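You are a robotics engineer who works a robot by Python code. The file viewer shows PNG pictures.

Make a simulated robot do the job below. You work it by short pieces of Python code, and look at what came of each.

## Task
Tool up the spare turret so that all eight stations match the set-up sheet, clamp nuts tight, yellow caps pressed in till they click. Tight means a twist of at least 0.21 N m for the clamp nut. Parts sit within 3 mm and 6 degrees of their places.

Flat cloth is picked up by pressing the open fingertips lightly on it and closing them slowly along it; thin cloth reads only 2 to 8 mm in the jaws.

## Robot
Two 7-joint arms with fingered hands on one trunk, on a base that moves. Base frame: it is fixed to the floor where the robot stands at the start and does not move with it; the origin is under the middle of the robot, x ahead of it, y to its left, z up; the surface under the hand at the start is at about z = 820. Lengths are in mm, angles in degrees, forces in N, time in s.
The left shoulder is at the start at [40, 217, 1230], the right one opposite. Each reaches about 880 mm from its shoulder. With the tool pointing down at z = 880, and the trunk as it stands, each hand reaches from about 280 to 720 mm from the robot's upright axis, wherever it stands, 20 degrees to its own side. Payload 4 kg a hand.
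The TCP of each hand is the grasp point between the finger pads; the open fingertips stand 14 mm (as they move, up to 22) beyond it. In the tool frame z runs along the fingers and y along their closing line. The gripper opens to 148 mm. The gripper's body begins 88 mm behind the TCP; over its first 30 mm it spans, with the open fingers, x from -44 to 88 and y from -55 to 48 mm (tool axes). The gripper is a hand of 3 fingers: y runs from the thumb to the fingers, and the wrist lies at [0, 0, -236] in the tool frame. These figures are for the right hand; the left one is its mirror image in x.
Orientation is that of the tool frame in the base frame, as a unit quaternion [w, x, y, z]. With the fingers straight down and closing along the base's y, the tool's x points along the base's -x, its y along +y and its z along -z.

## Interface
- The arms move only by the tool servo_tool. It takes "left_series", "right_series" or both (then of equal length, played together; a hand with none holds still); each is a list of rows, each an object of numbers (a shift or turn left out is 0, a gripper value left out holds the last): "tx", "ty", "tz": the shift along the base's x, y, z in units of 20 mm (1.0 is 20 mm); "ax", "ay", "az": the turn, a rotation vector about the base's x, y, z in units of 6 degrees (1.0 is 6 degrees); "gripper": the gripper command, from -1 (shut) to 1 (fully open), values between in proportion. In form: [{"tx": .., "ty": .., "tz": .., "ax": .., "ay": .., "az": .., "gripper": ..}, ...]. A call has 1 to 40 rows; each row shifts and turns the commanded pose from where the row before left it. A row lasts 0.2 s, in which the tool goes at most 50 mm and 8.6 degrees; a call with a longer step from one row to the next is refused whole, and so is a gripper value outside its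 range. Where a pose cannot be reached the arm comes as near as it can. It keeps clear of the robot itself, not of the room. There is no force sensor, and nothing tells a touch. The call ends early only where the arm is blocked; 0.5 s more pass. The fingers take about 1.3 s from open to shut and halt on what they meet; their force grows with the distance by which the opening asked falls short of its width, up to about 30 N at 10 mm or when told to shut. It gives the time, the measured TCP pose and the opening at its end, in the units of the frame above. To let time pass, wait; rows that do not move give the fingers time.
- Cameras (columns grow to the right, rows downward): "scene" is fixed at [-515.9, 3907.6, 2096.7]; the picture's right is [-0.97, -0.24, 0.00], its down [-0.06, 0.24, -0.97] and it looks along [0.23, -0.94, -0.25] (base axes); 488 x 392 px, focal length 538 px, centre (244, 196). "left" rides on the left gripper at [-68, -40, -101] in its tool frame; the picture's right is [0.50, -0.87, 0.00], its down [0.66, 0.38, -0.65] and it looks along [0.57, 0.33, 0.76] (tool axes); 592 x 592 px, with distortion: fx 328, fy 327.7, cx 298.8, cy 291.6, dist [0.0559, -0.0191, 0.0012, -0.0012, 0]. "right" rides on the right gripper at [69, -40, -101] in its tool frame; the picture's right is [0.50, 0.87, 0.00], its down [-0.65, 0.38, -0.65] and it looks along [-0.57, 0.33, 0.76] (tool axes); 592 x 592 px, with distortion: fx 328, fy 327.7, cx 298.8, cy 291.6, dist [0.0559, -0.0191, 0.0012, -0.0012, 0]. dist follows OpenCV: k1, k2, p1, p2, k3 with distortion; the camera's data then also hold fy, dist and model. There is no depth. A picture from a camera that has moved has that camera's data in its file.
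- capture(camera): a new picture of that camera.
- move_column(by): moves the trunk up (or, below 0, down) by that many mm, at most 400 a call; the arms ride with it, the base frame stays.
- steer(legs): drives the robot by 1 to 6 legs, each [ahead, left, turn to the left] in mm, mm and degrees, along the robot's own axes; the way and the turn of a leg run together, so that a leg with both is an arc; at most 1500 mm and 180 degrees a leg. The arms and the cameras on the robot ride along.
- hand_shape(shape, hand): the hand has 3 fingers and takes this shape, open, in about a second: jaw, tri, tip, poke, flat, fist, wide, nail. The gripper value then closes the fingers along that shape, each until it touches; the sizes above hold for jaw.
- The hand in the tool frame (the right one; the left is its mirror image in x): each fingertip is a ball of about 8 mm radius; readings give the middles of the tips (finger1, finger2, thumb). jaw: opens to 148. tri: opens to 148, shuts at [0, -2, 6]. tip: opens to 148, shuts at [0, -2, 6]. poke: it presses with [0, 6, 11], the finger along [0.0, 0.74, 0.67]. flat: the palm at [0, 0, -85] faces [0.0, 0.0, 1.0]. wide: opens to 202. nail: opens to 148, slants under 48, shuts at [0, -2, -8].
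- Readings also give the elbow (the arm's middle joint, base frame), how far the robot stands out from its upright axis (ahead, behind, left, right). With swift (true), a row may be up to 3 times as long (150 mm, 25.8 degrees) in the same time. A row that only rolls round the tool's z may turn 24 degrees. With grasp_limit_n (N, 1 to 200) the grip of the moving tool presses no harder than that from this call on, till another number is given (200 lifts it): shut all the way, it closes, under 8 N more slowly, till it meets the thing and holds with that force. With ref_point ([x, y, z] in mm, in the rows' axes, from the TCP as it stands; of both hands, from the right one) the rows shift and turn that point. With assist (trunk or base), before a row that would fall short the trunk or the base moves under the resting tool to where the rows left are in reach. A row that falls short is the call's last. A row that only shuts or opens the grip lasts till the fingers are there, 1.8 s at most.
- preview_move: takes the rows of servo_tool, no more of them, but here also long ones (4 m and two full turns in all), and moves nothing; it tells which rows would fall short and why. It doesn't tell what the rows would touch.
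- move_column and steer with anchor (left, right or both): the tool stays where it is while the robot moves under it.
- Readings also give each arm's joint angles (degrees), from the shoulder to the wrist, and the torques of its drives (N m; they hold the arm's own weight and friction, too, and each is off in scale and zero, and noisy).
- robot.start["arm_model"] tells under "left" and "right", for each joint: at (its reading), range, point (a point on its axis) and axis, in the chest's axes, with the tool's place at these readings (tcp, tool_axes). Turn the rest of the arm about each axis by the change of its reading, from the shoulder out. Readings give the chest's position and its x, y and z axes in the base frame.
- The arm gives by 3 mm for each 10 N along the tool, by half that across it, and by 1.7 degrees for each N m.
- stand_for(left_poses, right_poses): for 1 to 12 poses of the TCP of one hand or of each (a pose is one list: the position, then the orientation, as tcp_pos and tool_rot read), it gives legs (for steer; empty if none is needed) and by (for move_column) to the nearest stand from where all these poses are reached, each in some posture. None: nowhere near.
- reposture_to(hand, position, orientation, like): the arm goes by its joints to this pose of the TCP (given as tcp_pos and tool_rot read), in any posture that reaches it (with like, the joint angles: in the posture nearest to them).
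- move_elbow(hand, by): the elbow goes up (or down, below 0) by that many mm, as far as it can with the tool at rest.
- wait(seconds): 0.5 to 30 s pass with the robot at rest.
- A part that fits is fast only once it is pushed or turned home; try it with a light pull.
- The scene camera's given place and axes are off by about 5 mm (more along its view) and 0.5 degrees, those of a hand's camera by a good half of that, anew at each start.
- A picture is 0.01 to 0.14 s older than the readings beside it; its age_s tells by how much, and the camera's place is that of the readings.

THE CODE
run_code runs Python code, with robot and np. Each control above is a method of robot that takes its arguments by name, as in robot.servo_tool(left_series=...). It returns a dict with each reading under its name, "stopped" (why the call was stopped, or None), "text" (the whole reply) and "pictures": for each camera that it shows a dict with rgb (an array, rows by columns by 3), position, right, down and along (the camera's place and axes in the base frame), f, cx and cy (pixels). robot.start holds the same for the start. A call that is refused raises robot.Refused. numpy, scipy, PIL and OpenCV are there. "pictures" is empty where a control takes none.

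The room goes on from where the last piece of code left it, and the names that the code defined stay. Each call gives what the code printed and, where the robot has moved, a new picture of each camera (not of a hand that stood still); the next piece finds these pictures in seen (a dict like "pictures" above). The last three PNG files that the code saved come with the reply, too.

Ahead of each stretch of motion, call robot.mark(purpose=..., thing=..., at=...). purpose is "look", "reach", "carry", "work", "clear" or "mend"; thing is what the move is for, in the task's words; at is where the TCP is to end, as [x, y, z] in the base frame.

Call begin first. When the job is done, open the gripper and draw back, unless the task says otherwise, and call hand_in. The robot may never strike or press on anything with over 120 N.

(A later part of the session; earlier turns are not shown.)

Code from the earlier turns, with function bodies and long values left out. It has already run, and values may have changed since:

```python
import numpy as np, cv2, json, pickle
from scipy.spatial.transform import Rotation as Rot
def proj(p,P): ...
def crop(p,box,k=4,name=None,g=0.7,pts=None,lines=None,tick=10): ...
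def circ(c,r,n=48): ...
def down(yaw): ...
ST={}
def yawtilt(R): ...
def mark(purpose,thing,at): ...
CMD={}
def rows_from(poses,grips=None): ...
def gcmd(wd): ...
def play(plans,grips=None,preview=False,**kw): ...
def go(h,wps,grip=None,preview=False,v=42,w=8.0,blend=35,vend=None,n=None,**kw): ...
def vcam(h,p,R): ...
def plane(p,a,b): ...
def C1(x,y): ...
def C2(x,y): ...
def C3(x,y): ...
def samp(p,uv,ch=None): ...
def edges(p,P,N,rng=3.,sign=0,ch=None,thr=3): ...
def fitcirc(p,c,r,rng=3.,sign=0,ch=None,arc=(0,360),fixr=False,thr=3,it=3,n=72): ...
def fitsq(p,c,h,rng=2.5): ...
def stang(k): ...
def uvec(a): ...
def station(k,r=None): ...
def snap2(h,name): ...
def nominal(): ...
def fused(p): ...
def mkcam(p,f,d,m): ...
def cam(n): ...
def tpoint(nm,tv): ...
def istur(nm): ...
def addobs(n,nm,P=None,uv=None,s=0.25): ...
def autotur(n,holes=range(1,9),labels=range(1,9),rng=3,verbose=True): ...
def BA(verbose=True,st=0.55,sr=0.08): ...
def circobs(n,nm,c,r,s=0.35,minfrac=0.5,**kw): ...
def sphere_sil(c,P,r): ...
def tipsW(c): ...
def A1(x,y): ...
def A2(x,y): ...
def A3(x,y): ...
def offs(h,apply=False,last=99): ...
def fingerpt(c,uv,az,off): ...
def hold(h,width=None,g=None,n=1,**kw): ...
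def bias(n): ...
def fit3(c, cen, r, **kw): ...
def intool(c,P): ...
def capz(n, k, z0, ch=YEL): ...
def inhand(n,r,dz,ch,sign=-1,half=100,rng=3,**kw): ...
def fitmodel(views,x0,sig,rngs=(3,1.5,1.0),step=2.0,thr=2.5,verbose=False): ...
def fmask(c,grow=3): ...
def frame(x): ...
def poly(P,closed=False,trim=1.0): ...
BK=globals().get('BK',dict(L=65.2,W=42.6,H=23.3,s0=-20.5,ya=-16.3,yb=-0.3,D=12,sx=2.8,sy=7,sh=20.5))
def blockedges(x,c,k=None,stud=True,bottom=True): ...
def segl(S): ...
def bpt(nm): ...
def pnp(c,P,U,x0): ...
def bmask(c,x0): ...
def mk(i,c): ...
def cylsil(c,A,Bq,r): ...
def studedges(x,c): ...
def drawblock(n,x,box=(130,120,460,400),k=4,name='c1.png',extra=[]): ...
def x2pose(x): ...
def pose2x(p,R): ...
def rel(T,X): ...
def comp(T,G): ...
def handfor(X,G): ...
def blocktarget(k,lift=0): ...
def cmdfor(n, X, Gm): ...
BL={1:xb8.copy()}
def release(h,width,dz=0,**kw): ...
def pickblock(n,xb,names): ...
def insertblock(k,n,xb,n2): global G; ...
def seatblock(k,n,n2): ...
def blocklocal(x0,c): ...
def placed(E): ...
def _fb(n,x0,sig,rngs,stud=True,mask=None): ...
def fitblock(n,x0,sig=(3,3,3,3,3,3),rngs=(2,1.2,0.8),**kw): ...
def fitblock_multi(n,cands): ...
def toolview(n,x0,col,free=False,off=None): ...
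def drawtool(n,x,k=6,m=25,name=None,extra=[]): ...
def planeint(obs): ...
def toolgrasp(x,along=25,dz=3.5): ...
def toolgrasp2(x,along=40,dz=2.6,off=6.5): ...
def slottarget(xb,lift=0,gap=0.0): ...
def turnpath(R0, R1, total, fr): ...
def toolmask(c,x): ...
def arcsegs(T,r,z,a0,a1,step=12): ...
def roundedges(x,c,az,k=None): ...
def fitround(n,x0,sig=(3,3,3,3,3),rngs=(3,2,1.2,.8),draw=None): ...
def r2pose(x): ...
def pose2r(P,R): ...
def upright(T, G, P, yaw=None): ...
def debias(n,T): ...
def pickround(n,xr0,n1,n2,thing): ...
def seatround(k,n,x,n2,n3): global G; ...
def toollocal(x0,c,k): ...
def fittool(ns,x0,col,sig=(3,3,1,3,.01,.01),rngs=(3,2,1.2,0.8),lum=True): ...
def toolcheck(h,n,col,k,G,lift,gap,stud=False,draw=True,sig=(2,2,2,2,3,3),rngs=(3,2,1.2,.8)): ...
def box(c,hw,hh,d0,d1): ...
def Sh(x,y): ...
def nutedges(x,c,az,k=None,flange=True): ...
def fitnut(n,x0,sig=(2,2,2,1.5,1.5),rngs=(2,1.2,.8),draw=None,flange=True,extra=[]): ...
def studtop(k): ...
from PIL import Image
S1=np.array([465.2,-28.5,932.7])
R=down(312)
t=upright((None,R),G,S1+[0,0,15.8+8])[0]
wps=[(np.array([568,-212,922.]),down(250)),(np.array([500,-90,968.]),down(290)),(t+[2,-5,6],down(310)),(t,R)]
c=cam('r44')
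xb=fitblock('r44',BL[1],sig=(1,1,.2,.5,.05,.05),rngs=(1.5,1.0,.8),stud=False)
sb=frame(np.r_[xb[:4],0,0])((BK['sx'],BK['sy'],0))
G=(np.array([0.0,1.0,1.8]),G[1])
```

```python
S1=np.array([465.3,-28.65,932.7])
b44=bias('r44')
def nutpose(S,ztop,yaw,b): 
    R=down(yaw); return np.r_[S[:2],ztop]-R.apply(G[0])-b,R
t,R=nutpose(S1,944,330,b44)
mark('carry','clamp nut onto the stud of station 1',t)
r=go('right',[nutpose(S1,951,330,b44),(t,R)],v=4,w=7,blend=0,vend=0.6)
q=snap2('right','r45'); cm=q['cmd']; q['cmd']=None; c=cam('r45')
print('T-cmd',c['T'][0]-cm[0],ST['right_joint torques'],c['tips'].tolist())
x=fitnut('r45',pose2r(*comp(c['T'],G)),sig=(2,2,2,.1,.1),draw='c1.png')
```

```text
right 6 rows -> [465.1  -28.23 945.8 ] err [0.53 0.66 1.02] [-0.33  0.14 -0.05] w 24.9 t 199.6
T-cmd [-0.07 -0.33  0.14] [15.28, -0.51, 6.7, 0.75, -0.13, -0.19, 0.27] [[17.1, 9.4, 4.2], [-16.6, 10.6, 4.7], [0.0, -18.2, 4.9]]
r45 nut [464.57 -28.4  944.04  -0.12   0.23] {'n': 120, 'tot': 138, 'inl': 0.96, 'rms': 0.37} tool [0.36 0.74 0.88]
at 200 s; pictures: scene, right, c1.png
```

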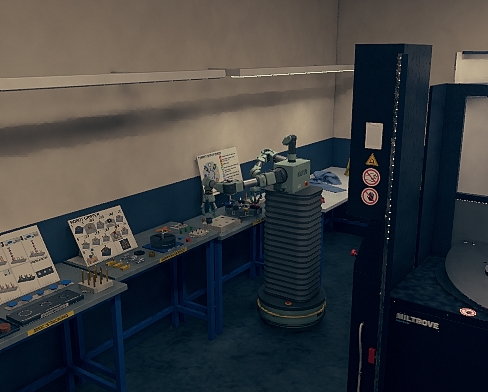

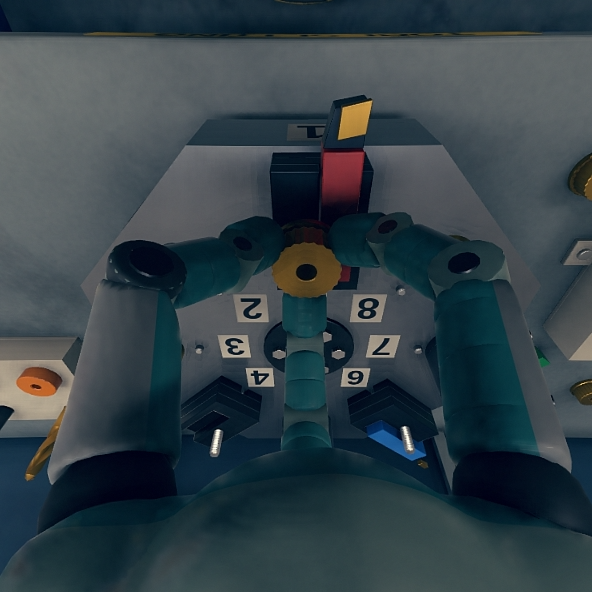

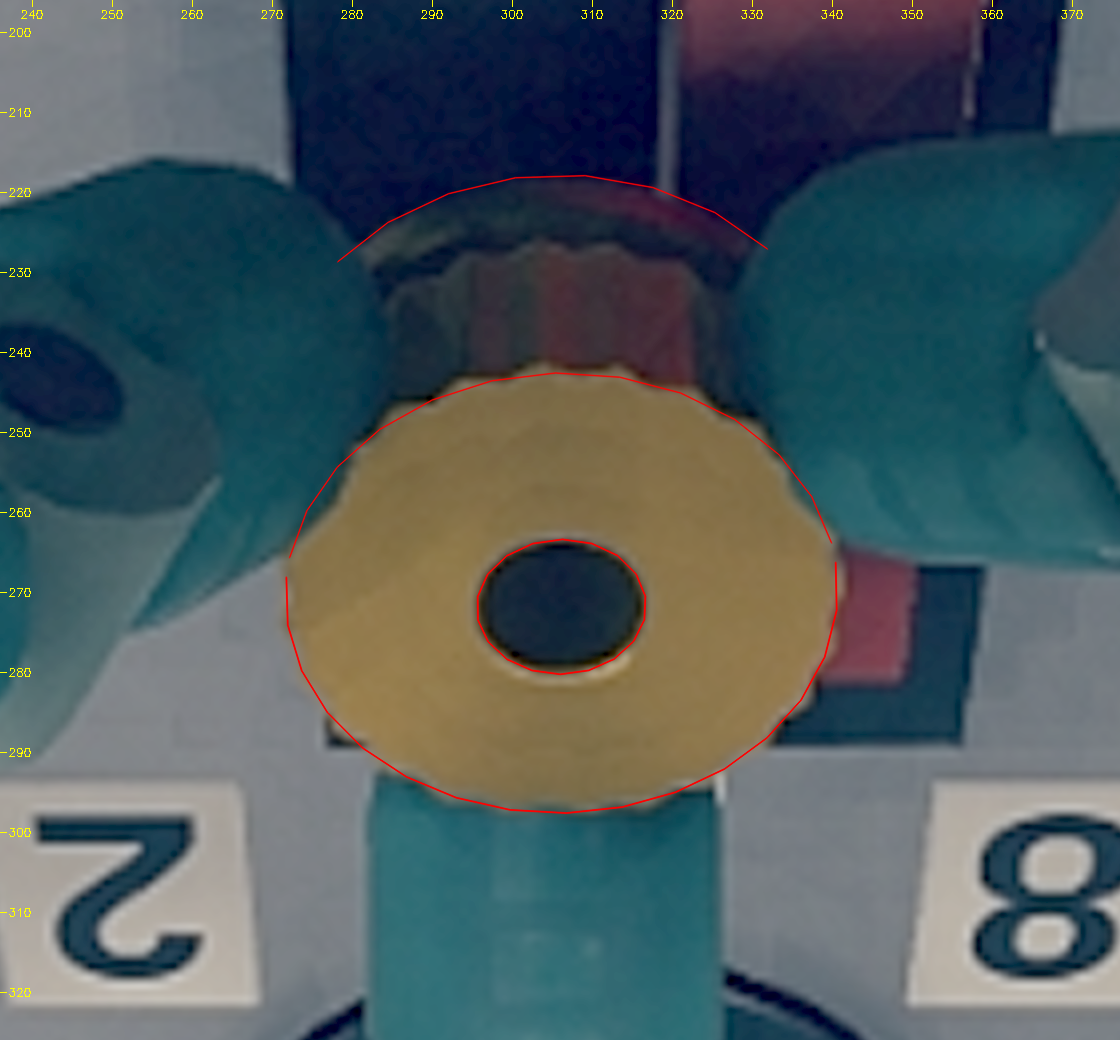

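```python
t,R=nutpose(S1,937.0,330,b44)
mark('carry','clamp nut onto the stud of station 1',t)
r=go('right',[(t,R)],v=3,blend=0,vend=0.7)
q=snap2('right','r46'); cm=q['cmd']; q['cmd']=None; autotur('r46'); BA(0); c=cam('r46')
print('T-cmd',c['T'][0]-cm[0],ST['right_joint torques'],c['tips'].tolist())
x=fitnut('r46',pose2r(*comp(c['T'],G)),sig=(2,2,2,.1,.1),draw='c1.png')
```

```text
right 4 rows -> [467.18 -28.96 942.1 ] err [ 2.6  -0.07  4.32] [-0.33  0.14 -0.05] w 24.8 t 200.6
r46 turret marks ['L2', 'L3', 'L4', 'L6', 'L7', 'L8']
T-cmd [ 1.11 -0.39  3.78] [12.96, -0.95, 5.15, 0.22, -0.36, -0.53, 0.23] [[17.1, 9.4, 4.2], [-16.6, 10.6, 4.7], [0.0, -18.2, 4.9]]
r46 nut [465.63 -28.55 941.47  -0.12   0.23] {'n': 120, 'tot': 138, 'inl': 0.94, 'rms': 0.38} tool [0.42 0.6  0.09]
at 201 s; pictures: scene, right, c1.png
```

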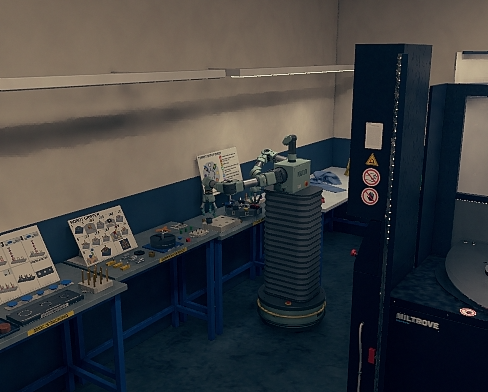

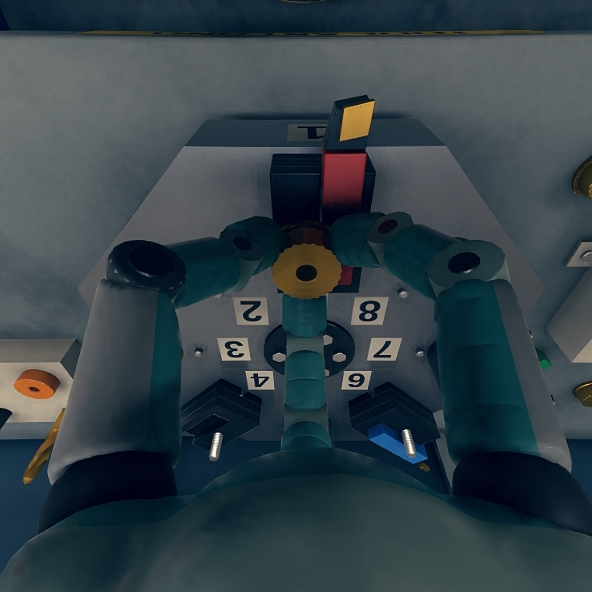

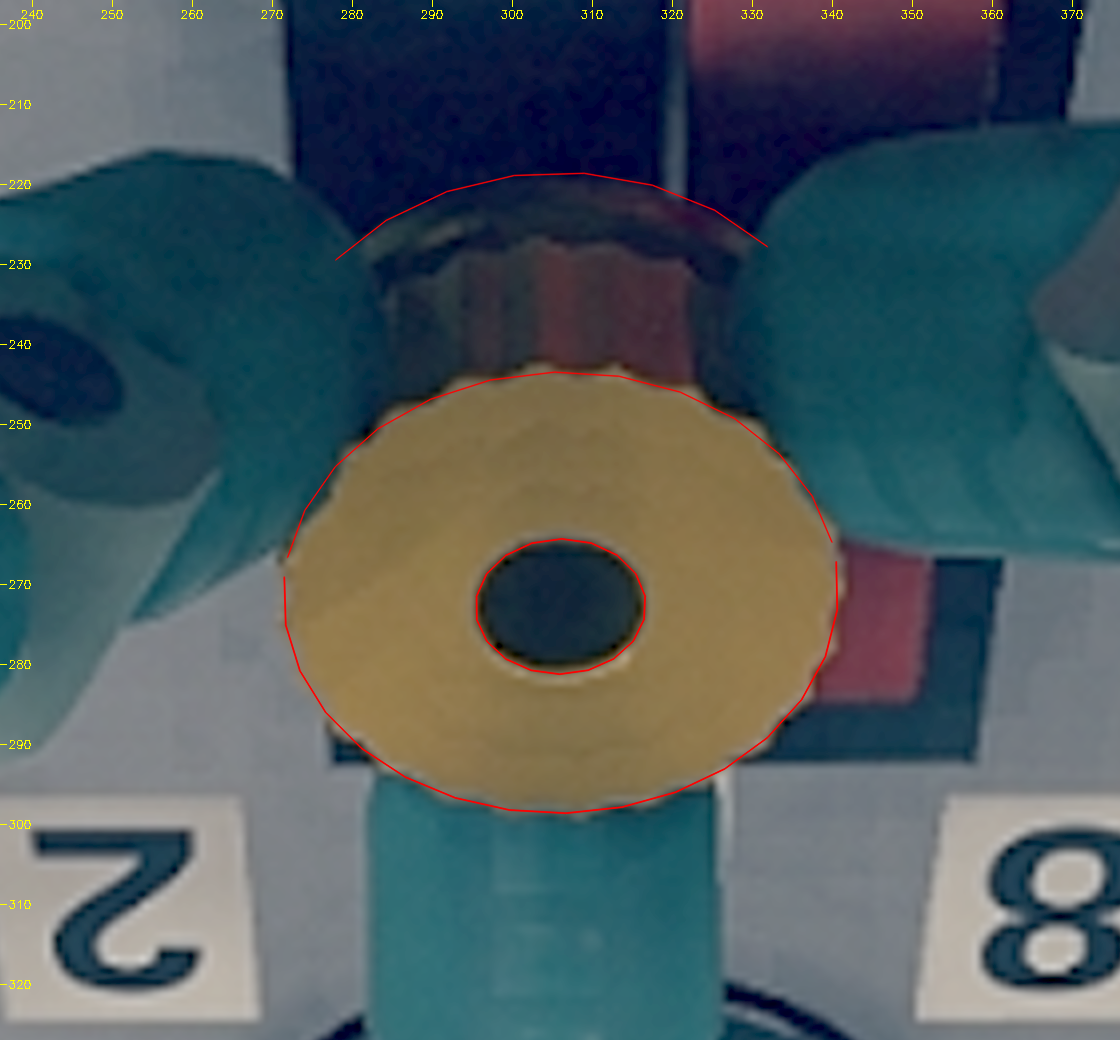

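```python
def screw(h,S,y0,y1,z0,z1,b,step=8.4,**kw):
    n=int(np.ceil(abs(y1-y0)/step)); P=[CMD[h]]
    for i in range(1,n+1):
        f=i/n; P.append(nutpose(S,z0+(z1-z0)*f,y0+(y1-y0)*f,b))
    r=play({h:P},**kw)
    print('J7',ST[h+'_joint angles'][-1],'torques',ST[h+'_joint torques'],'allow',ST[h+" joints allow a turn about the tool's z of"],np.array(ST[h+'_fingertips']).tolist())
    return r
mark('work','turn the clamp nut of station 1 tight',CMD['right'][0])
r=screw('right',S1,330,150,937.0,936.6,b44)
q=snap2('right','r47'); cm=q['cmd']; q['cmd']=None; autotur('r47'); BA(0); c=cam('r47')
print('T-cmd',c['T'][0]-cm[0],c['T'][0])
x=fitnut('r47',pose2r(*comp(c['T'],G)),sig=(2,2,2,.1,.1),draw='c1.png')
```

```text
right 22 rows -> [465.5  -26.38 942.8 ] err [-0.08  0.78  5.42] [0.24 0.09 0.31] w 25.0 t 205.4
J7 5.0 torques [14.1, -0.88, 5.96, 1.72, -0.53, -0.4, 0.29] allow [190.0, -200.0] [[17.1, 9.4, 4.2], [-16.6, 10.6, 4.7], [0.0, -18.2, 4.9]]
r47 turret marks ['H2', 'L1']
T-cmd [ 0.62 -0.08  4.33] [466.19 -27.24 941.71]
r47 nut [465.34 -28.31 940.93   0.09  -0.04] {'n': 119, 'tot': 138, 'inl': 0.92, 'rms': 0.45} tool [-0.21  1.36  0.77]
at 205 s; pictures: scene, right, c1.png
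```

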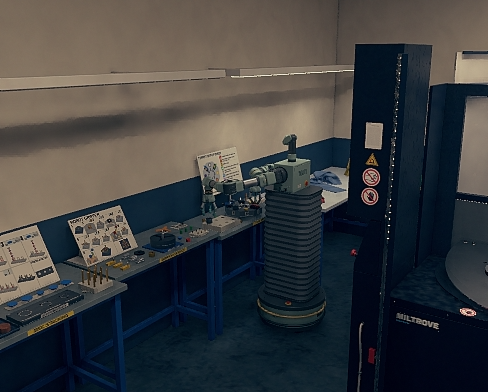

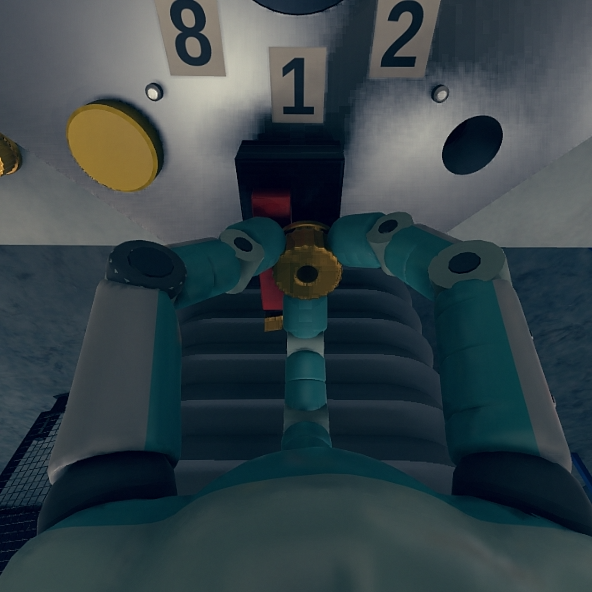

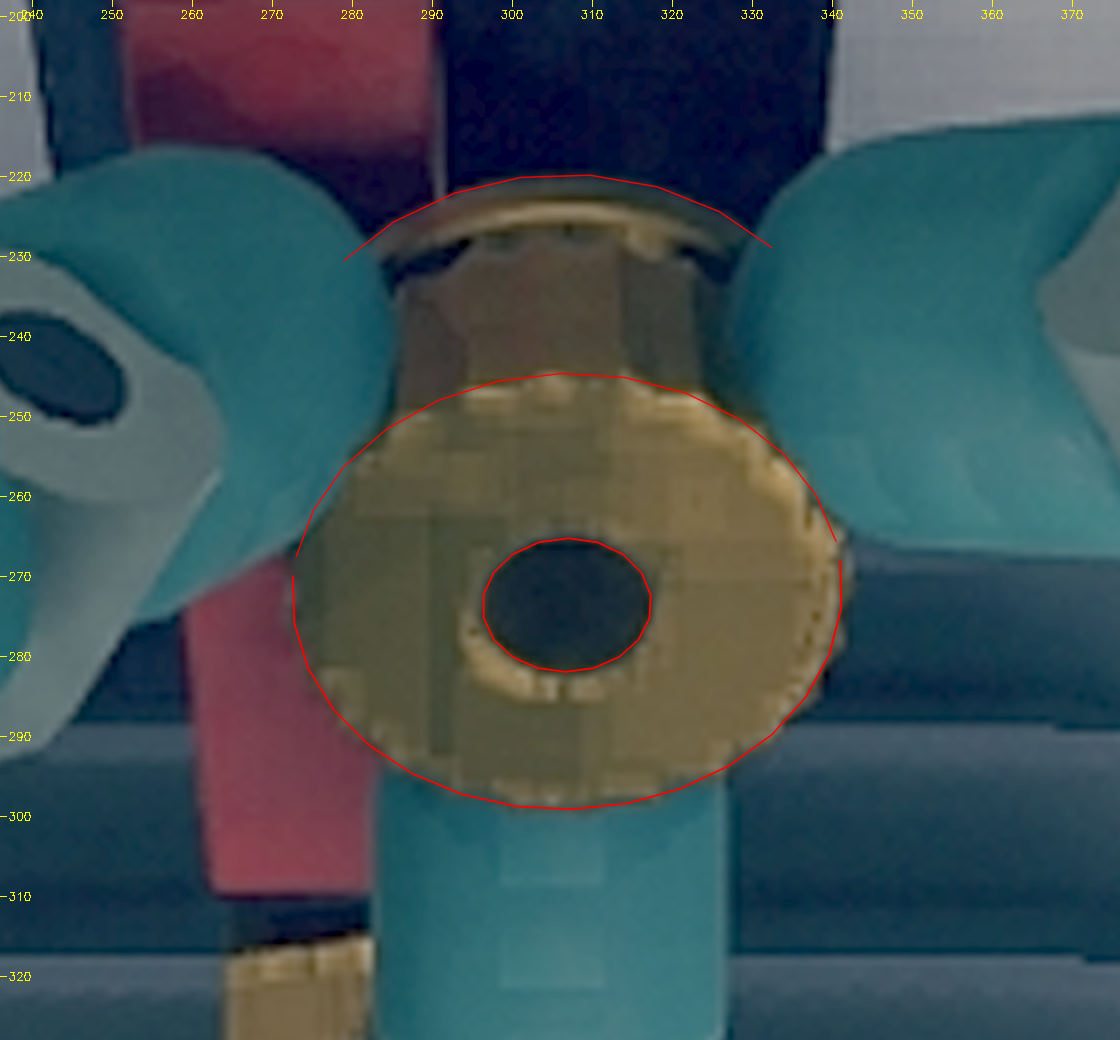

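```python
def nutview(n,k=12):
    c=cam(n); return crop(c,(262,208,352,308),k,None,g=0.55)
ims=[nutview(n,6) for n in ['r43','r44','r45','r46','r47']]
W=np.vstack([np.hstack(ims[:3]),np.hstack(ims[3:]+[ims[0]*0])]); Image.fromarray(W).save('c1.png')
for n in ['r45','r46','r47']:
    c=cam(n); print(n,c['T'][0],yawtilt(c['T'][1]))
    xb=fitblock(n,BL[1],sig=(1,1,1,.5,.05,.05),rngs=(1.5,1.0,.8),stud=False)
```

```text
r45 [464.54 -29.22 944.96] (-30.0, array([-0.2, -0.3]))
r45 block [468.1  -21.85 912.31 180.22   0.01  -0.02] {'n': 136, 'tot': 257, 'inl': 0.96, 'rms': 0.34}
r46 [465.7  -29.31 941.58] (-30.0, array([-0.2, -0.3]))
r46 block [468.68 -21.64 912.33 180.2    0.01   0.  ] {'n': 136, 'tot': 257, 'inl': 0.99, 'rms': 0.35}
r47 [466.19 -27.24 941.71] (150.3, array([-0.1,  0.3]))
r47 block [469.14 -21.34 913.34 180.46   0.    -0.02] {'n': 120, 'tot': 257, 'inl': 0.82, 'rms': 0.51}
at 205 s; pictures: c1.png
```

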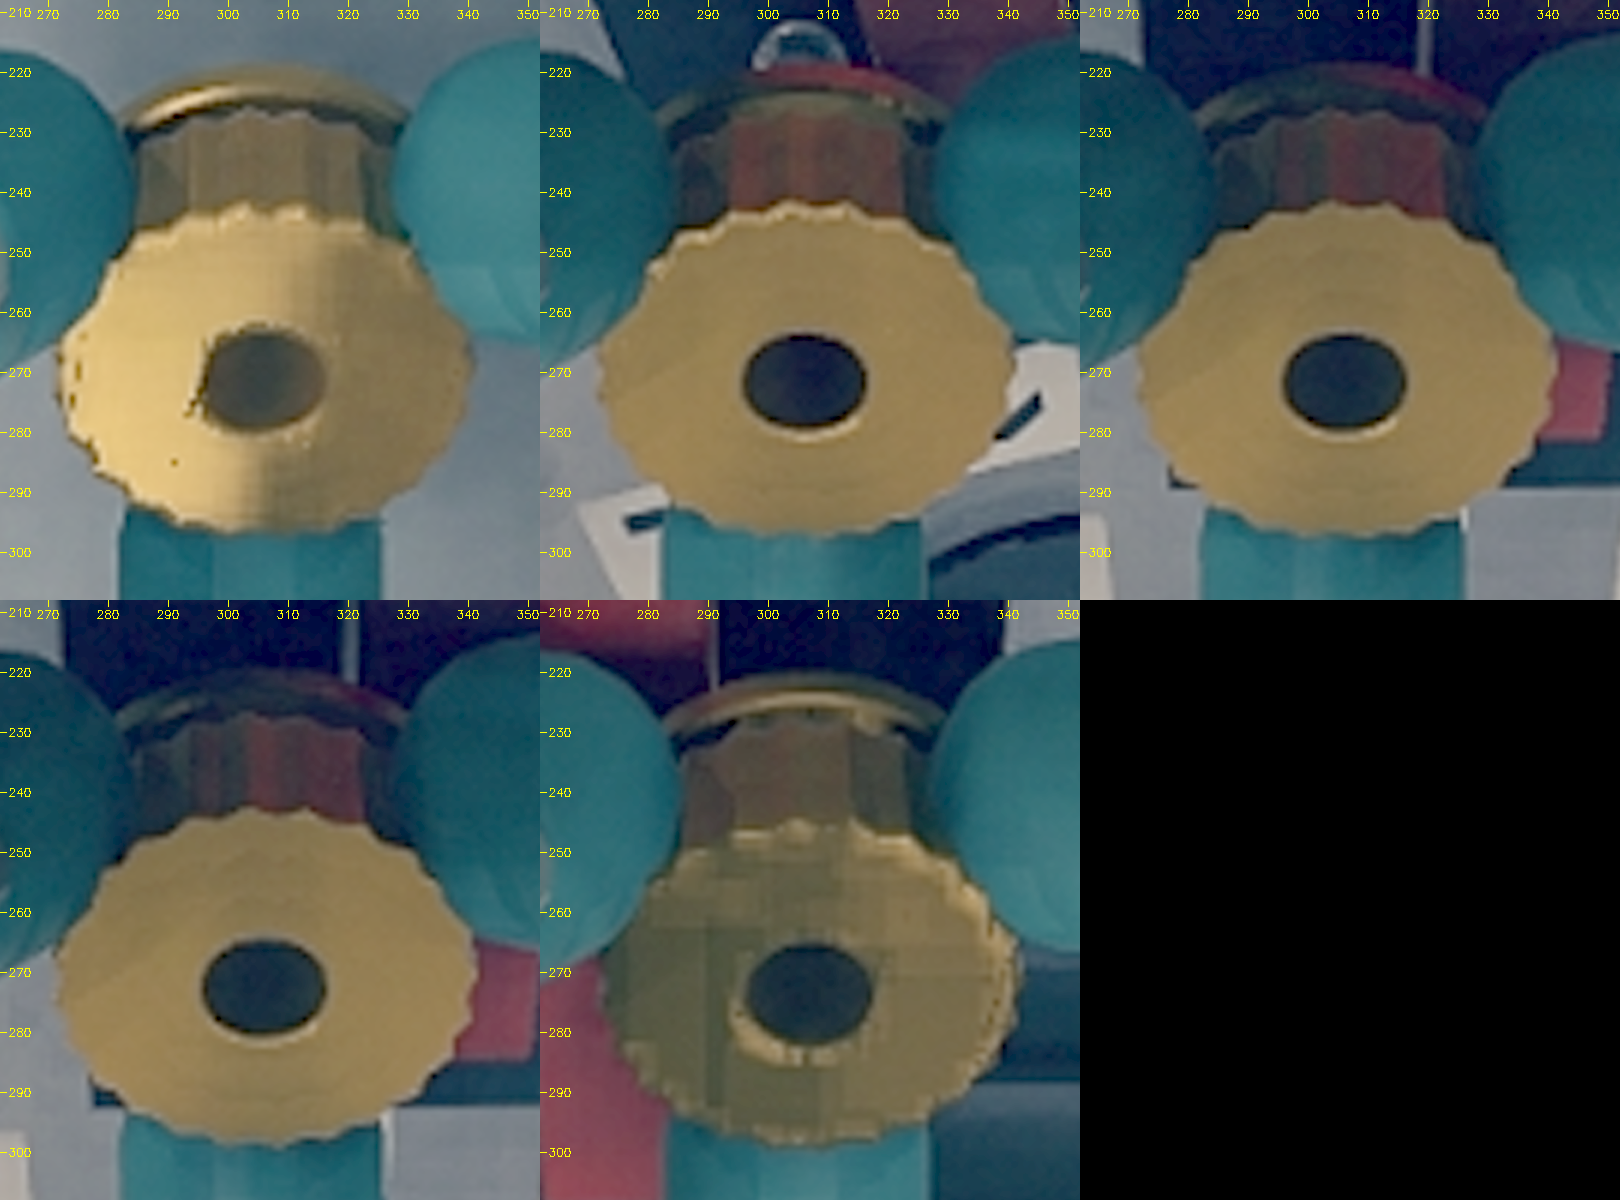

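```python
r=screw('right',S1,150,-30,936.6,936.6,b44)
q=snap2('right','r48'); cm=q['cmd']; q['cmd']=None; autotur('r48'); BA(0); c=cam('r48')
print('T-cmd',c['T'][0]-cm[0],c['T'][0])
x=fitnut('r48',pose2r(*comp(c['T'],G)),sig=(2,2,2,.1,.1))
xb=fitblock('r48',BL[1],sig=(1,1,1,.5,.05,.05),rngs=(1.5,1.0,.8),stud=False)
Image.fromarray(np.hstack([crop(cam(n),(250,90,390,310),5,None,g=0.55) for n in ['r46','r48']])).save('c1.png')
```

```text
right 22 rows -> [465.88 -28.9  940.4 ] err [ 1.31 -0.01  3.02] [-0.12 -0.1   0.35] w 25.0 t 210.3
J7 170.9 torques [13.35, -1.25, 5.52, 1.65, -0.55, -0.24, 0.27] allow [10.0, -360.0] [[15.6, 9.8, 5.1], [-18.1, 8.6, 5.0], [0.0, -18.2, 4.9]]
r48 turret marks ['L2', 'L3', 'L4', 'L6', 'L7', 'L8']
T-cmd [ 0.73 -0.53  2.66] [465.3  -29.42 940.04]
r48 nut [465.32 -28.62 940.35   0.01  -0.04] {'n': 114, 'tot': 138, 'inl': 0.95, 'rms': 0.36} tool [ 0.38  0.71 -0.31]
r48 block [468.37 -21.58 912.51 180.23   0.01  -0.02] {'n': 138, 'tot': 257, 'inl': 0.9, 'rms': 0.41}
at 210 s; pictures: scene, right, c1.png
```

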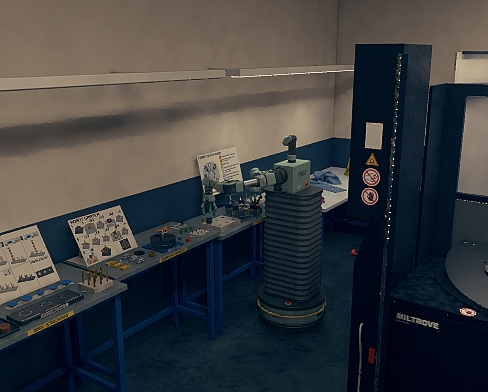

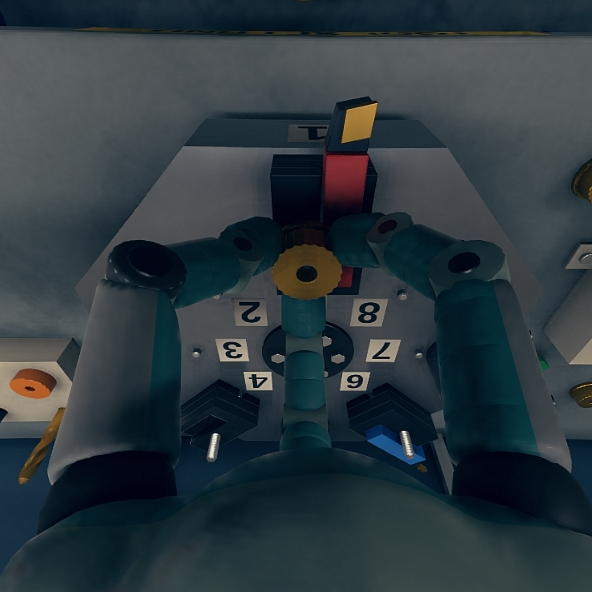

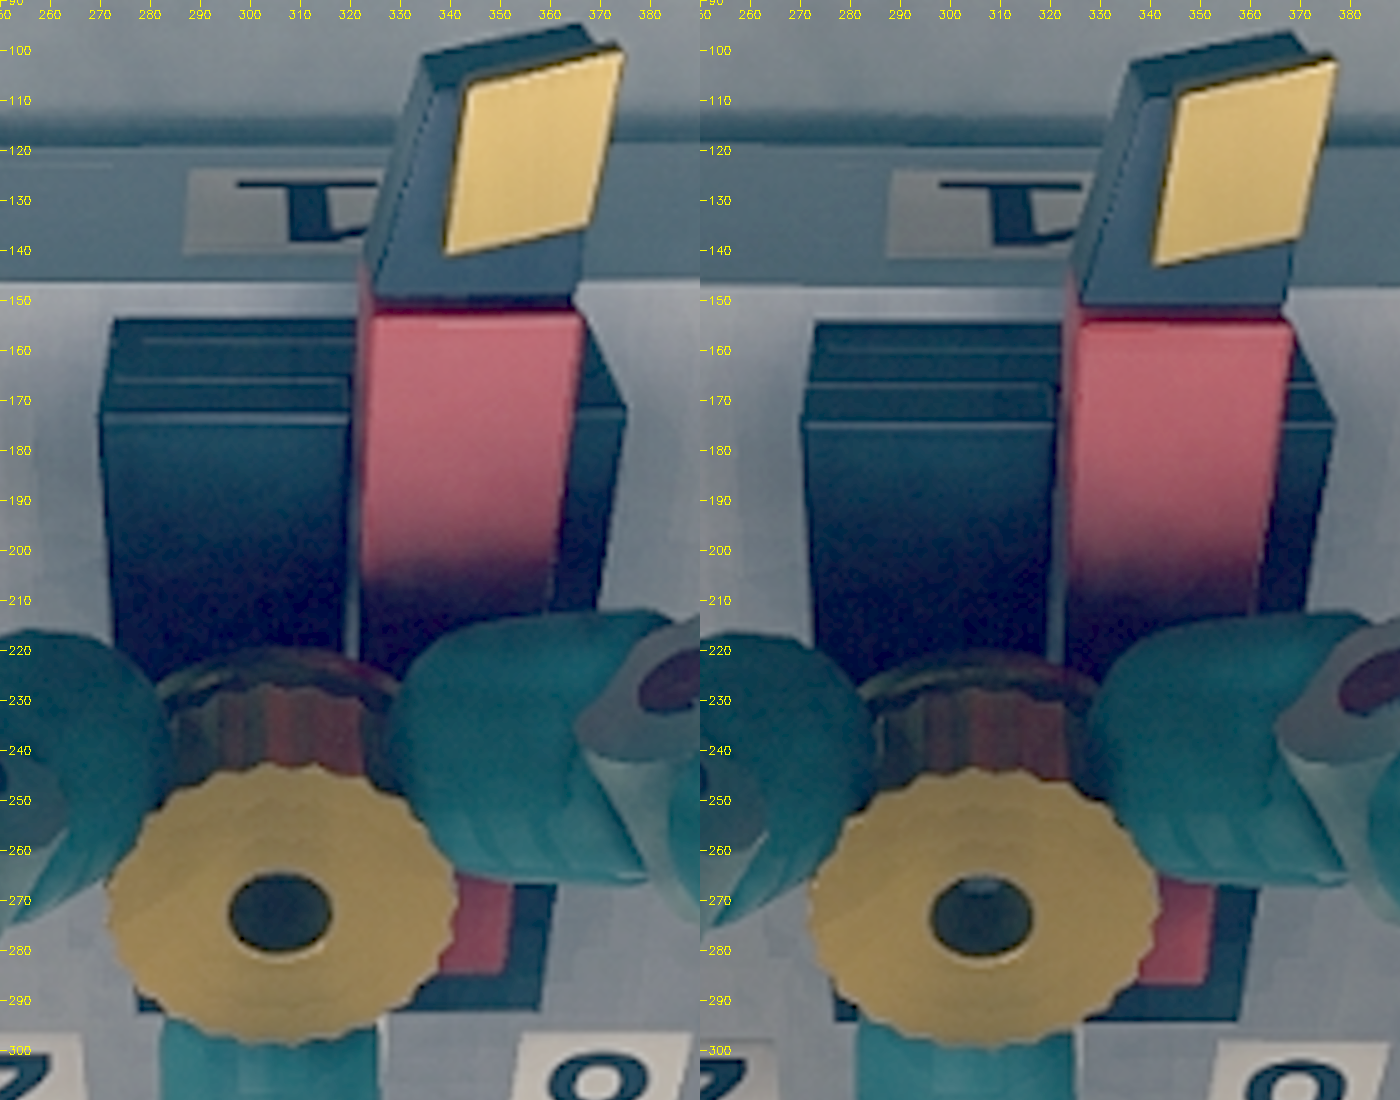

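```python
def roll(h,deg,step=23.9,grip=None,**kw):
    n=int(np.ceil(abs(deg)/step)); p,R=CMD[h]
    P=[(p,Rot.from_euler('z',deg*i/n,degrees=True)*R) for i in range(n+1)]
    r=play({h:P},grips=None if grip is None else {h:grip},**kw)
    print('  J7',ST[h+'_joint angles'][-1],'tq',ST[h+'_joint torques'],'allow',ST[h+" joints allow a turn about the tool's z of"],np.array(ST[h+'_fingertips']).tolist())
    return r
h='right'
p=np.r_[S1[:2],941.0]-b44
mark('work','wind the wrist back for the next turn of the clamp nut',p)
play({h:[CMD[h],(p,CMD[h][1]),(p,CMD[h][1])]},grips={h:gcmd(37)})
print(ST['right_gripper_width'])
snap2('right','r49'); autotur('r49'); BA(0); c=cam('r49'); print(bias('r49'))
x=fitnut('r49',np.r_[S1[:2],940,0,0],sig=(.3,.3,2,.1,.1),draw='c1.png')
```

```text
right 2 rows -> [465.81 -27.54 941.6 ] err [0.74 0.48 1.62] [-0.12 -0.1   0.35] w 35.1 t 211.2
35.1
r49 turret marks ['L2', 'L3', 'L4', 'L6', 'L7', 'L8']
[ 0.32 -0.08  1.04]
r49 nut [465.12 -28.68 940.6    0.    -0.05] {'n': 133, 'tot': 138, 'inl': 0.96, 'rms': 0.35} tool [-0.05 -0.64  0.42]
at 211 s; pictures: scene, right, c1.png
```

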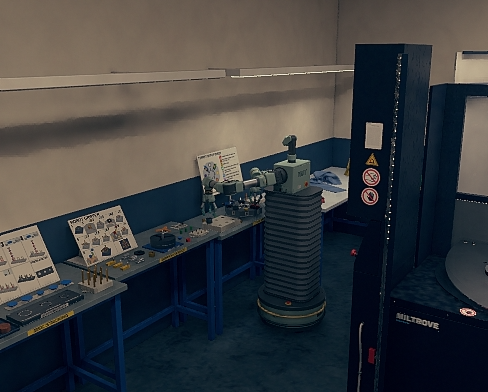

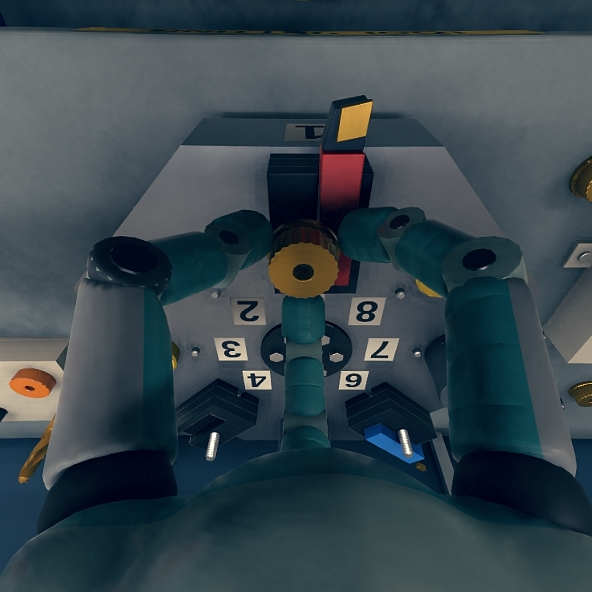

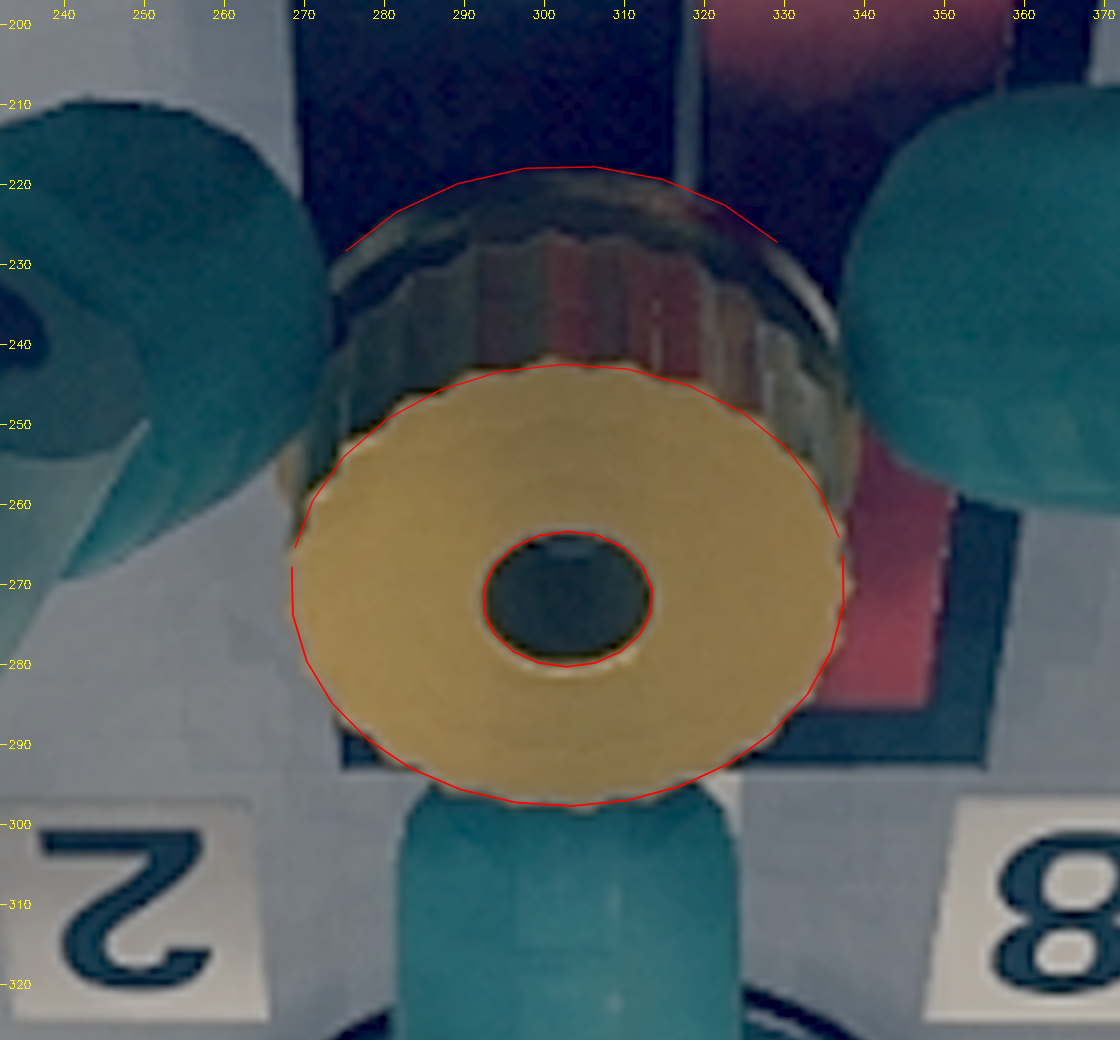

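```python
def rewind(h,deg,p=None,**kw):
    p0,R=CMD[h]; p=p0 if p is None else np.array(p); first=8.0
    n=int(np.ceil((deg-first)/23.9))
    P=[(p0,R)]+[(p,Rot.from_euler('z',first+(deg-first)*i/n,degrees=True)*R) for i in range(n+1)]
    r=play({h:P},**kw); print('  J7',ST[h+'_joint angles'][-1],'tq',ST[h+'_joint torques'],'allow',ST[h+" joints allow a turn about the tool's z of"]); return r
p=CMD[h][0]+[-0.25,-0.55,0]
rewind(h,360,p)
mark('work','turn the clamp nut of station 1 tight',p)
hold(h,g=-1,grasp_limit_n=22)
roll(h,-360)
q=snap2('right','r50'); cm=q['cmd']; q['cmd']=None; autotur('r50'); BA(0); c=cam('r50')
print('T-cmd',c['T'][0]-cm[0],c['T'][0])
x=fitnut('r50',np.r_[S1[:2],939.5,0,0],sig=(.3,.3,2,.1,.1),draw='c1.png')
```

```text
right 16 rows -> [466.37 -28.19 939.7 ] err [ 1.54  0.38 -0.28] [-0.12 -0.1   0.35] w 36.4 t 215.0
  J7 -151.0 tq [14.79, 0.4, 5.75, 0.06, -0.07, 0.04, 0.23] allow [360.0, -20.0]
right grip -> 25.2 [[16.0, 8.9, 5.1], [-16.2, 10.2, 4.9], [0.0, -17.9, 4.7]] None t 216.3
right 16 rows -> [465.25 -27.75 938.6 ] err [ 0.42  0.83 -1.38] [-0.01 -0.11  0.2 ] w 25.4 t 220.1
  J7 173.0 tq [16.63, -1.86, 8.16, 2.73, 0.01, 0.1, 0.24] allow [10.0, -360.0] [[16.7, 10.1, 4.4], [-16.9, 8.6, 5.3], [0.0, -17.9, 4.7]]
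r50 turret marks ['L2', 'L3', 'L4', 'L6', 'L7', 'L8']
T-cmd [ 0.2   0.17 -1.15] [465.03 -28.4  938.83]
r50 nut [465.33 -28.19 939.35   0.    -0.04] {'n': 116, 'tot': 138, 'inl': 0.97, 'rms': 0.35} tool [-0.15  0.34 -0.52]
at 220 s; pictures: scene, right, c1.png
```

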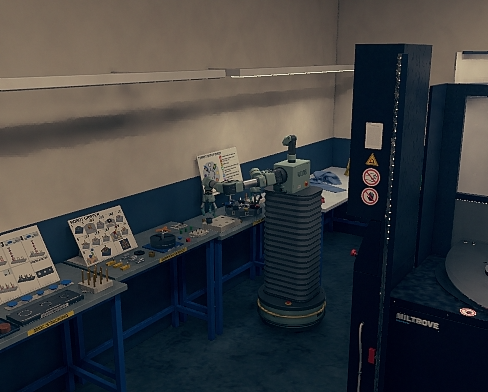

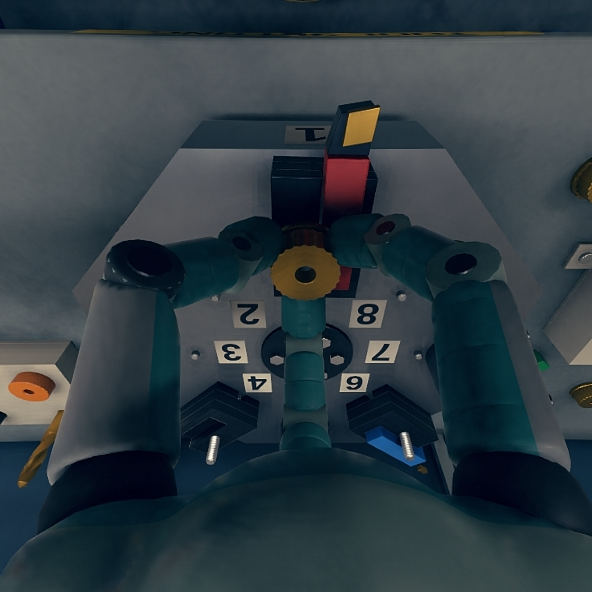

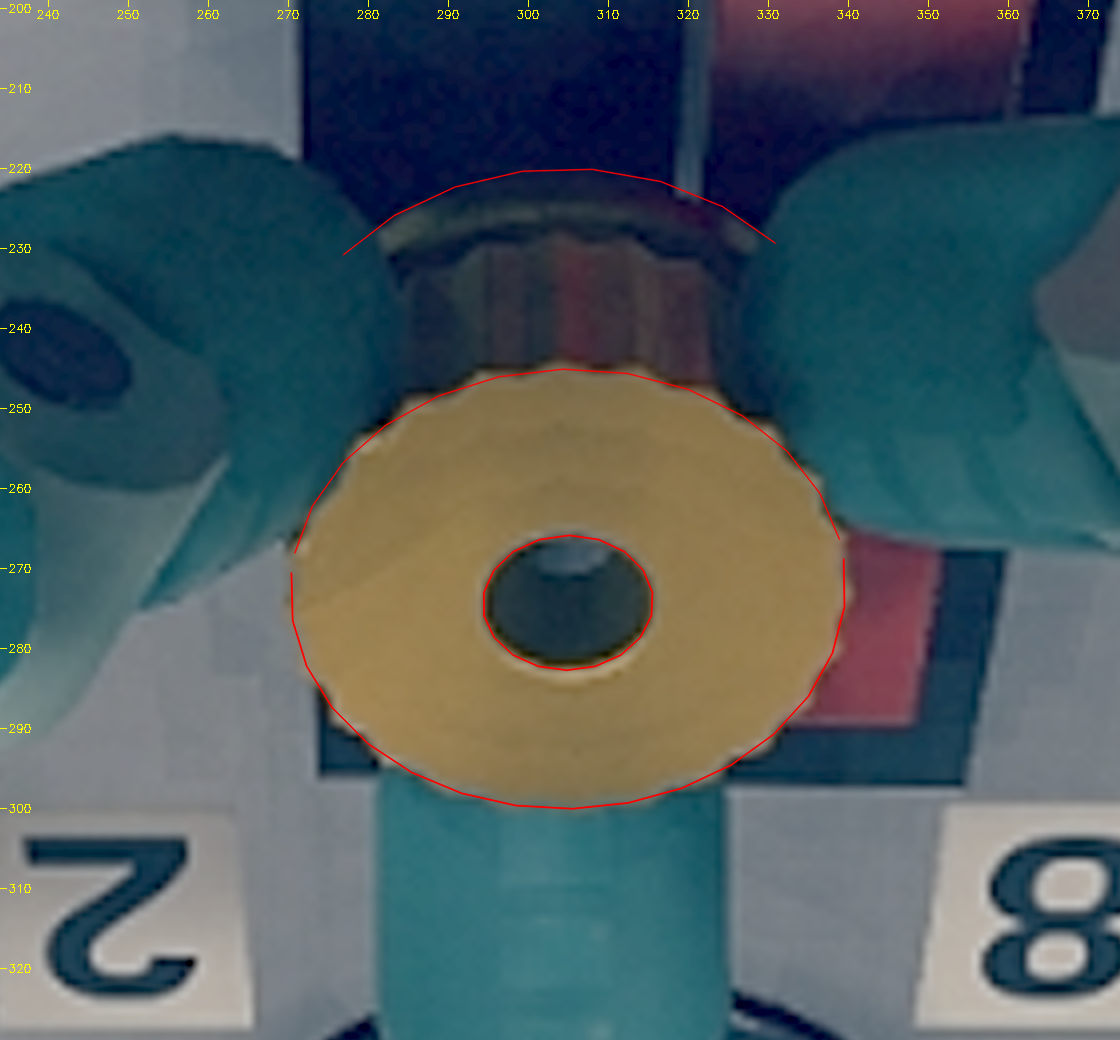

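```python
def nutlook(h,n,S,z0,draw='c1.png'):
    q=snap2(h,n); cm=q['cmd']; q['cmd']=None; autotur(n); BA(0); c=cam(n)
    print('T-cmd',c['T'][0]-cm[0],c['T'][0],'yaw lag',(c['T'][1]*cm[1].inv()).as_rotvec(degrees=True))
    return fitnut(n,np.r_[S[:2],z0,0,0],sig=(.3,.3,2,.1,.1),draw=draw)
def oneturn(h,k,dz,back=360,fwd=360,dxy=(0,0),lim=22):
    p=CMD[h][0]+[dxy[0],dxy[1],dz]
    mark('work','wind the wrist back for the next turn of the clamp nut of station %d'%k,p)
    hold(h,37); rewind(h,back,p)
    mark('work','turn the clamp nut of station %d tight'%k,p)
    hold(h,g=-1,grasp_limit_n=lim); roll(h,-fwd)
oneturn('right',1,-1.0)
x=nutlook('right','r51',S1,938.1)
```

```text
right grip -> 36.8 [[21.9, 12.6, 5.8], [-23.1, 13.3, 5.6], [-0.5, -26.1, 6.0]] None t 221.4
right 16 rows -> [467.63 -28.16 938.7 ] err [ 2.81  0.42 -0.28] [-0.22  0.13  0.46] w 37.3 t 225.1
  J7 -151.1 tq [14.76, 1.09, 5.99, 0.58, -0.02, -0.11, 0.2] allow [360.0, -20.0]
right grip -> 25.3 [[17.7, 9.2, 4.9], [-17.1, 9.7, 4.2], [-0.4, -19.9, 5.0]] None t 226.6
right 16 rows -> [465.   -27.95 939.7 ] err [0.18 0.63 0.72] [0.12 0.1  0.35] w 24.6 t 230.8
  J7 173.0 tq [17.56, -0.7, 8.67, 2.44, -0.2, -0.16, 0.2] allow [10.0, -360.0] [[17.4, 9.4, 6.2], [-17.1, 9.7, 4.2], [-0.4, -19.9, 5.0]]
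r51 turret marks ['L2', 'L3', 'L4', 'L6', 'L7', 'L8']
T-cmd [1.   0.06 0.  ] [465.83 -28.52 938.98] yaw lag [0.13 0.08 0.44]
r51 nut [465.35 -28.15 938.48   0.    -0.02] {'n': 117, 'tot': 138, 'inl': 0.98, 'rms': 0.33} tool [0.59 0.08 0.5 ]
at 231 s; pictures: scene, c1.png
```

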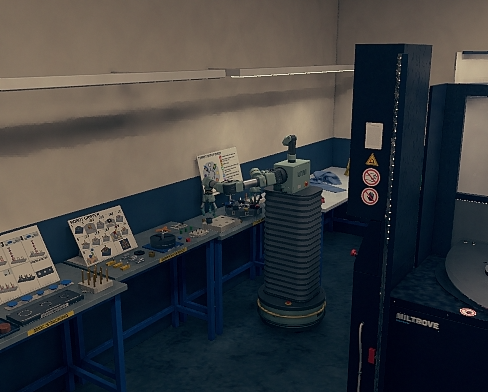

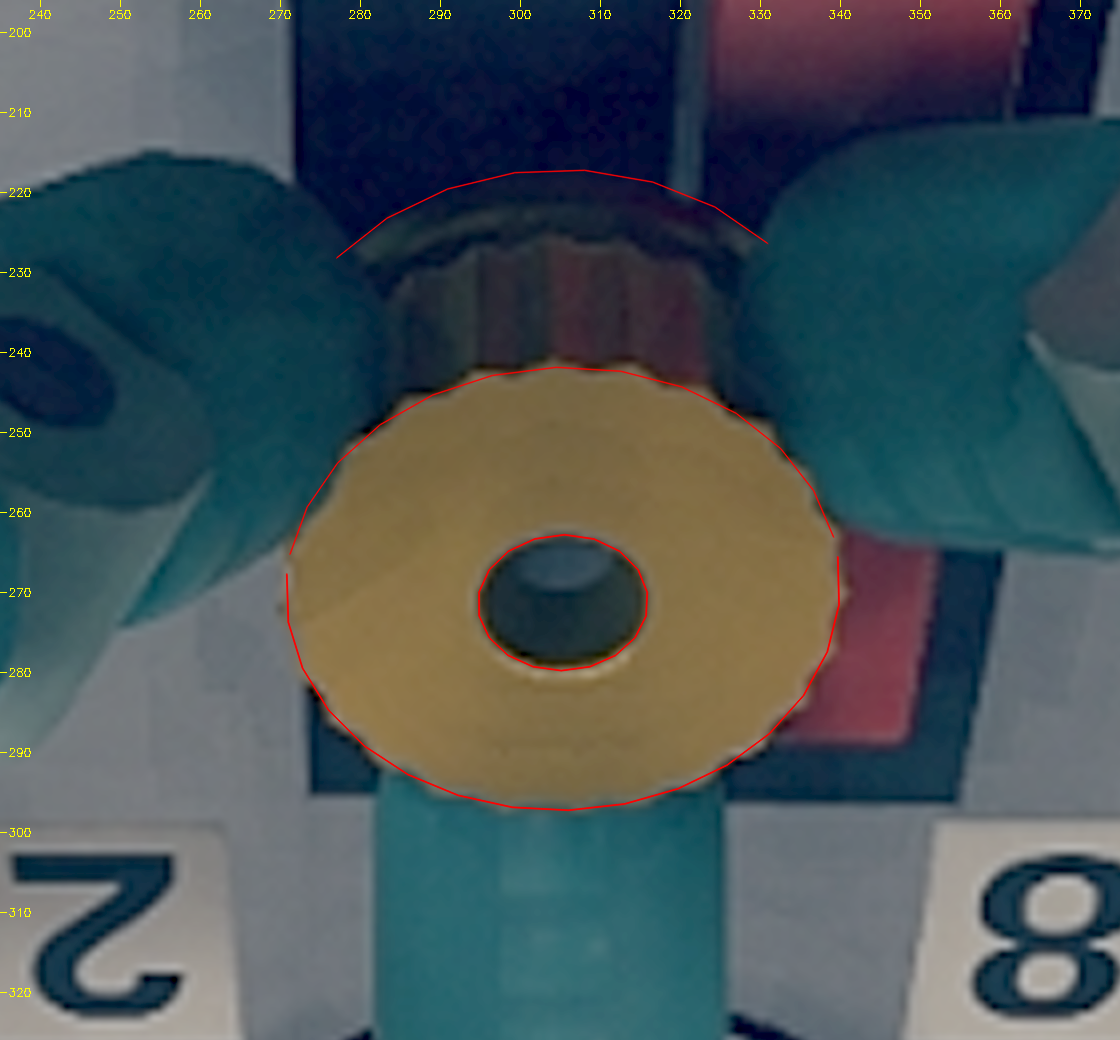

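```python
def studpx(n,x):
    c=cam(n); u=proj(c,x[:3]); g=c['rgb'].astype(float); i=int(round(u[0]))
    col=g[:,i-1:i+2].mean(1); v0=int(round(u[1]))
    return np.round(col[v0-10:v0+6,2]).astype(int).tolist(), round(float(u[1]-v0),2)
print(studpx('r51',x))
def turnon(h,k,total,chunk=120,thr=0.42):
    done=0
    while done<total-1:
        d=min(chunk,total-done); roll(h,-d); done+=d
        if ST[h+'_joint torques'][-1]>thr: print('torque up after',done); break
    return done
h='right'; p=CMD[h][0]+[-0.3,0,-0.7]
mark('work','wind the wrist back for the next turn of the clamp nut of station 1',p)
hold(h,37); rewind(h,360,p)
mark('work','turn the clamp nut of station 1 tight',p)
hold(h,g=-1,grasp_limit_n=22); turnon(h,1,360)
x=nutlook('right','r52',S1,937)
print(studpx('r52',x))
```

```text
([32, 47, 30, 28, 39, 40, 40, 43, 42, 21, 19, 18, 19, 19, 18, 19], 0.45)
right grip -> 36.1 [[23.6, 12.8, 5.4], [-22.1, 12.6, 6.0], [0.5, -26.5, 5.9]] None t 232.7
right 16 rows -> [465.3  -28.48 938.3 ] err [0.77 0.1  0.02] [-0.21  0.25  0.46] w 36.2 t 236.4
  J7 -151.0 tq [15.41, 1.24, 5.57, 0.53, -0.12, -0.01, 0.19] allow [360.0, -20.0]
right grip -> 23.0 [[16.5, 9.9, 5.8], [-16.8, 10.3, 4.8], [-0.1, -17.3, 4.5]] None t 237.8
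right 6 rows -> [466.09 -28.3  937.2 ] err [ 1.56  0.28 -1.08] [ 0.16  0.2  -0.02] w 23.0 t 239.6
  J7 -35.4 tq [15.8, 1.37, 6.33, 1.7, 0.23, 0.71, 0.3] allow [250.0, -140.0] [[16.6, 9.0, 6.5], [-16.8, 10.3, 4.8], [-0.1, -17.0, 4.6]]
right 6 rows -> [468.34 -29.82 937.3 ] err [ 3.82 -1.24 -0.98] [-0.16 -0.03 -0.2 ] w 23.0 t 241.4
  J7 74.2 tq [15.03, -1.56, 7.35, 2.55, 0.78, 0.29, 0.3] allow [130.0, -260.0] [[16.4, 10.4, 5.8], [-17.6, 9.6, 5.4], [-0.5, -17.7, 5.2]]
right 6 rows -> [465.08 -28.45 936.8 ] err [ 0.55  0.13 -1.48] [-0.32  0.26  0.31] w 22.9 t 243.1
  J7 173.3 tq [17.29, -1.83, 7.89, 2.74, -0.49, -0.2, 0.3] allow [10.0, -360.0] [[16.4, 10.4, 5.8], [-17.5, 9.4, 4.8], [-0.1, -16.8, 5.5]]
r52 turret marks ['L2', 'L3', 'L4', 'L6', 'L7', 'L8']
T-cmd [ 0.29 -0.54 -0.93] [464.82 -29.11 937.35] yaw lag [-0.25  0.26  0.37]
r52 nut [465.2  -28.09 937.12   0.    -0.04] {'n': 115, 'tot': 138, 'inl': 0.97, 'rms': 0.34} tool [0.18 1.08 0.22]
([46, 42, 41, 53, 50, 50, 52, 49, 50, 46, 22, 21, 21, 20, 20, 19], -0.49)
at 243 s; pictures: scene, c1.png
```

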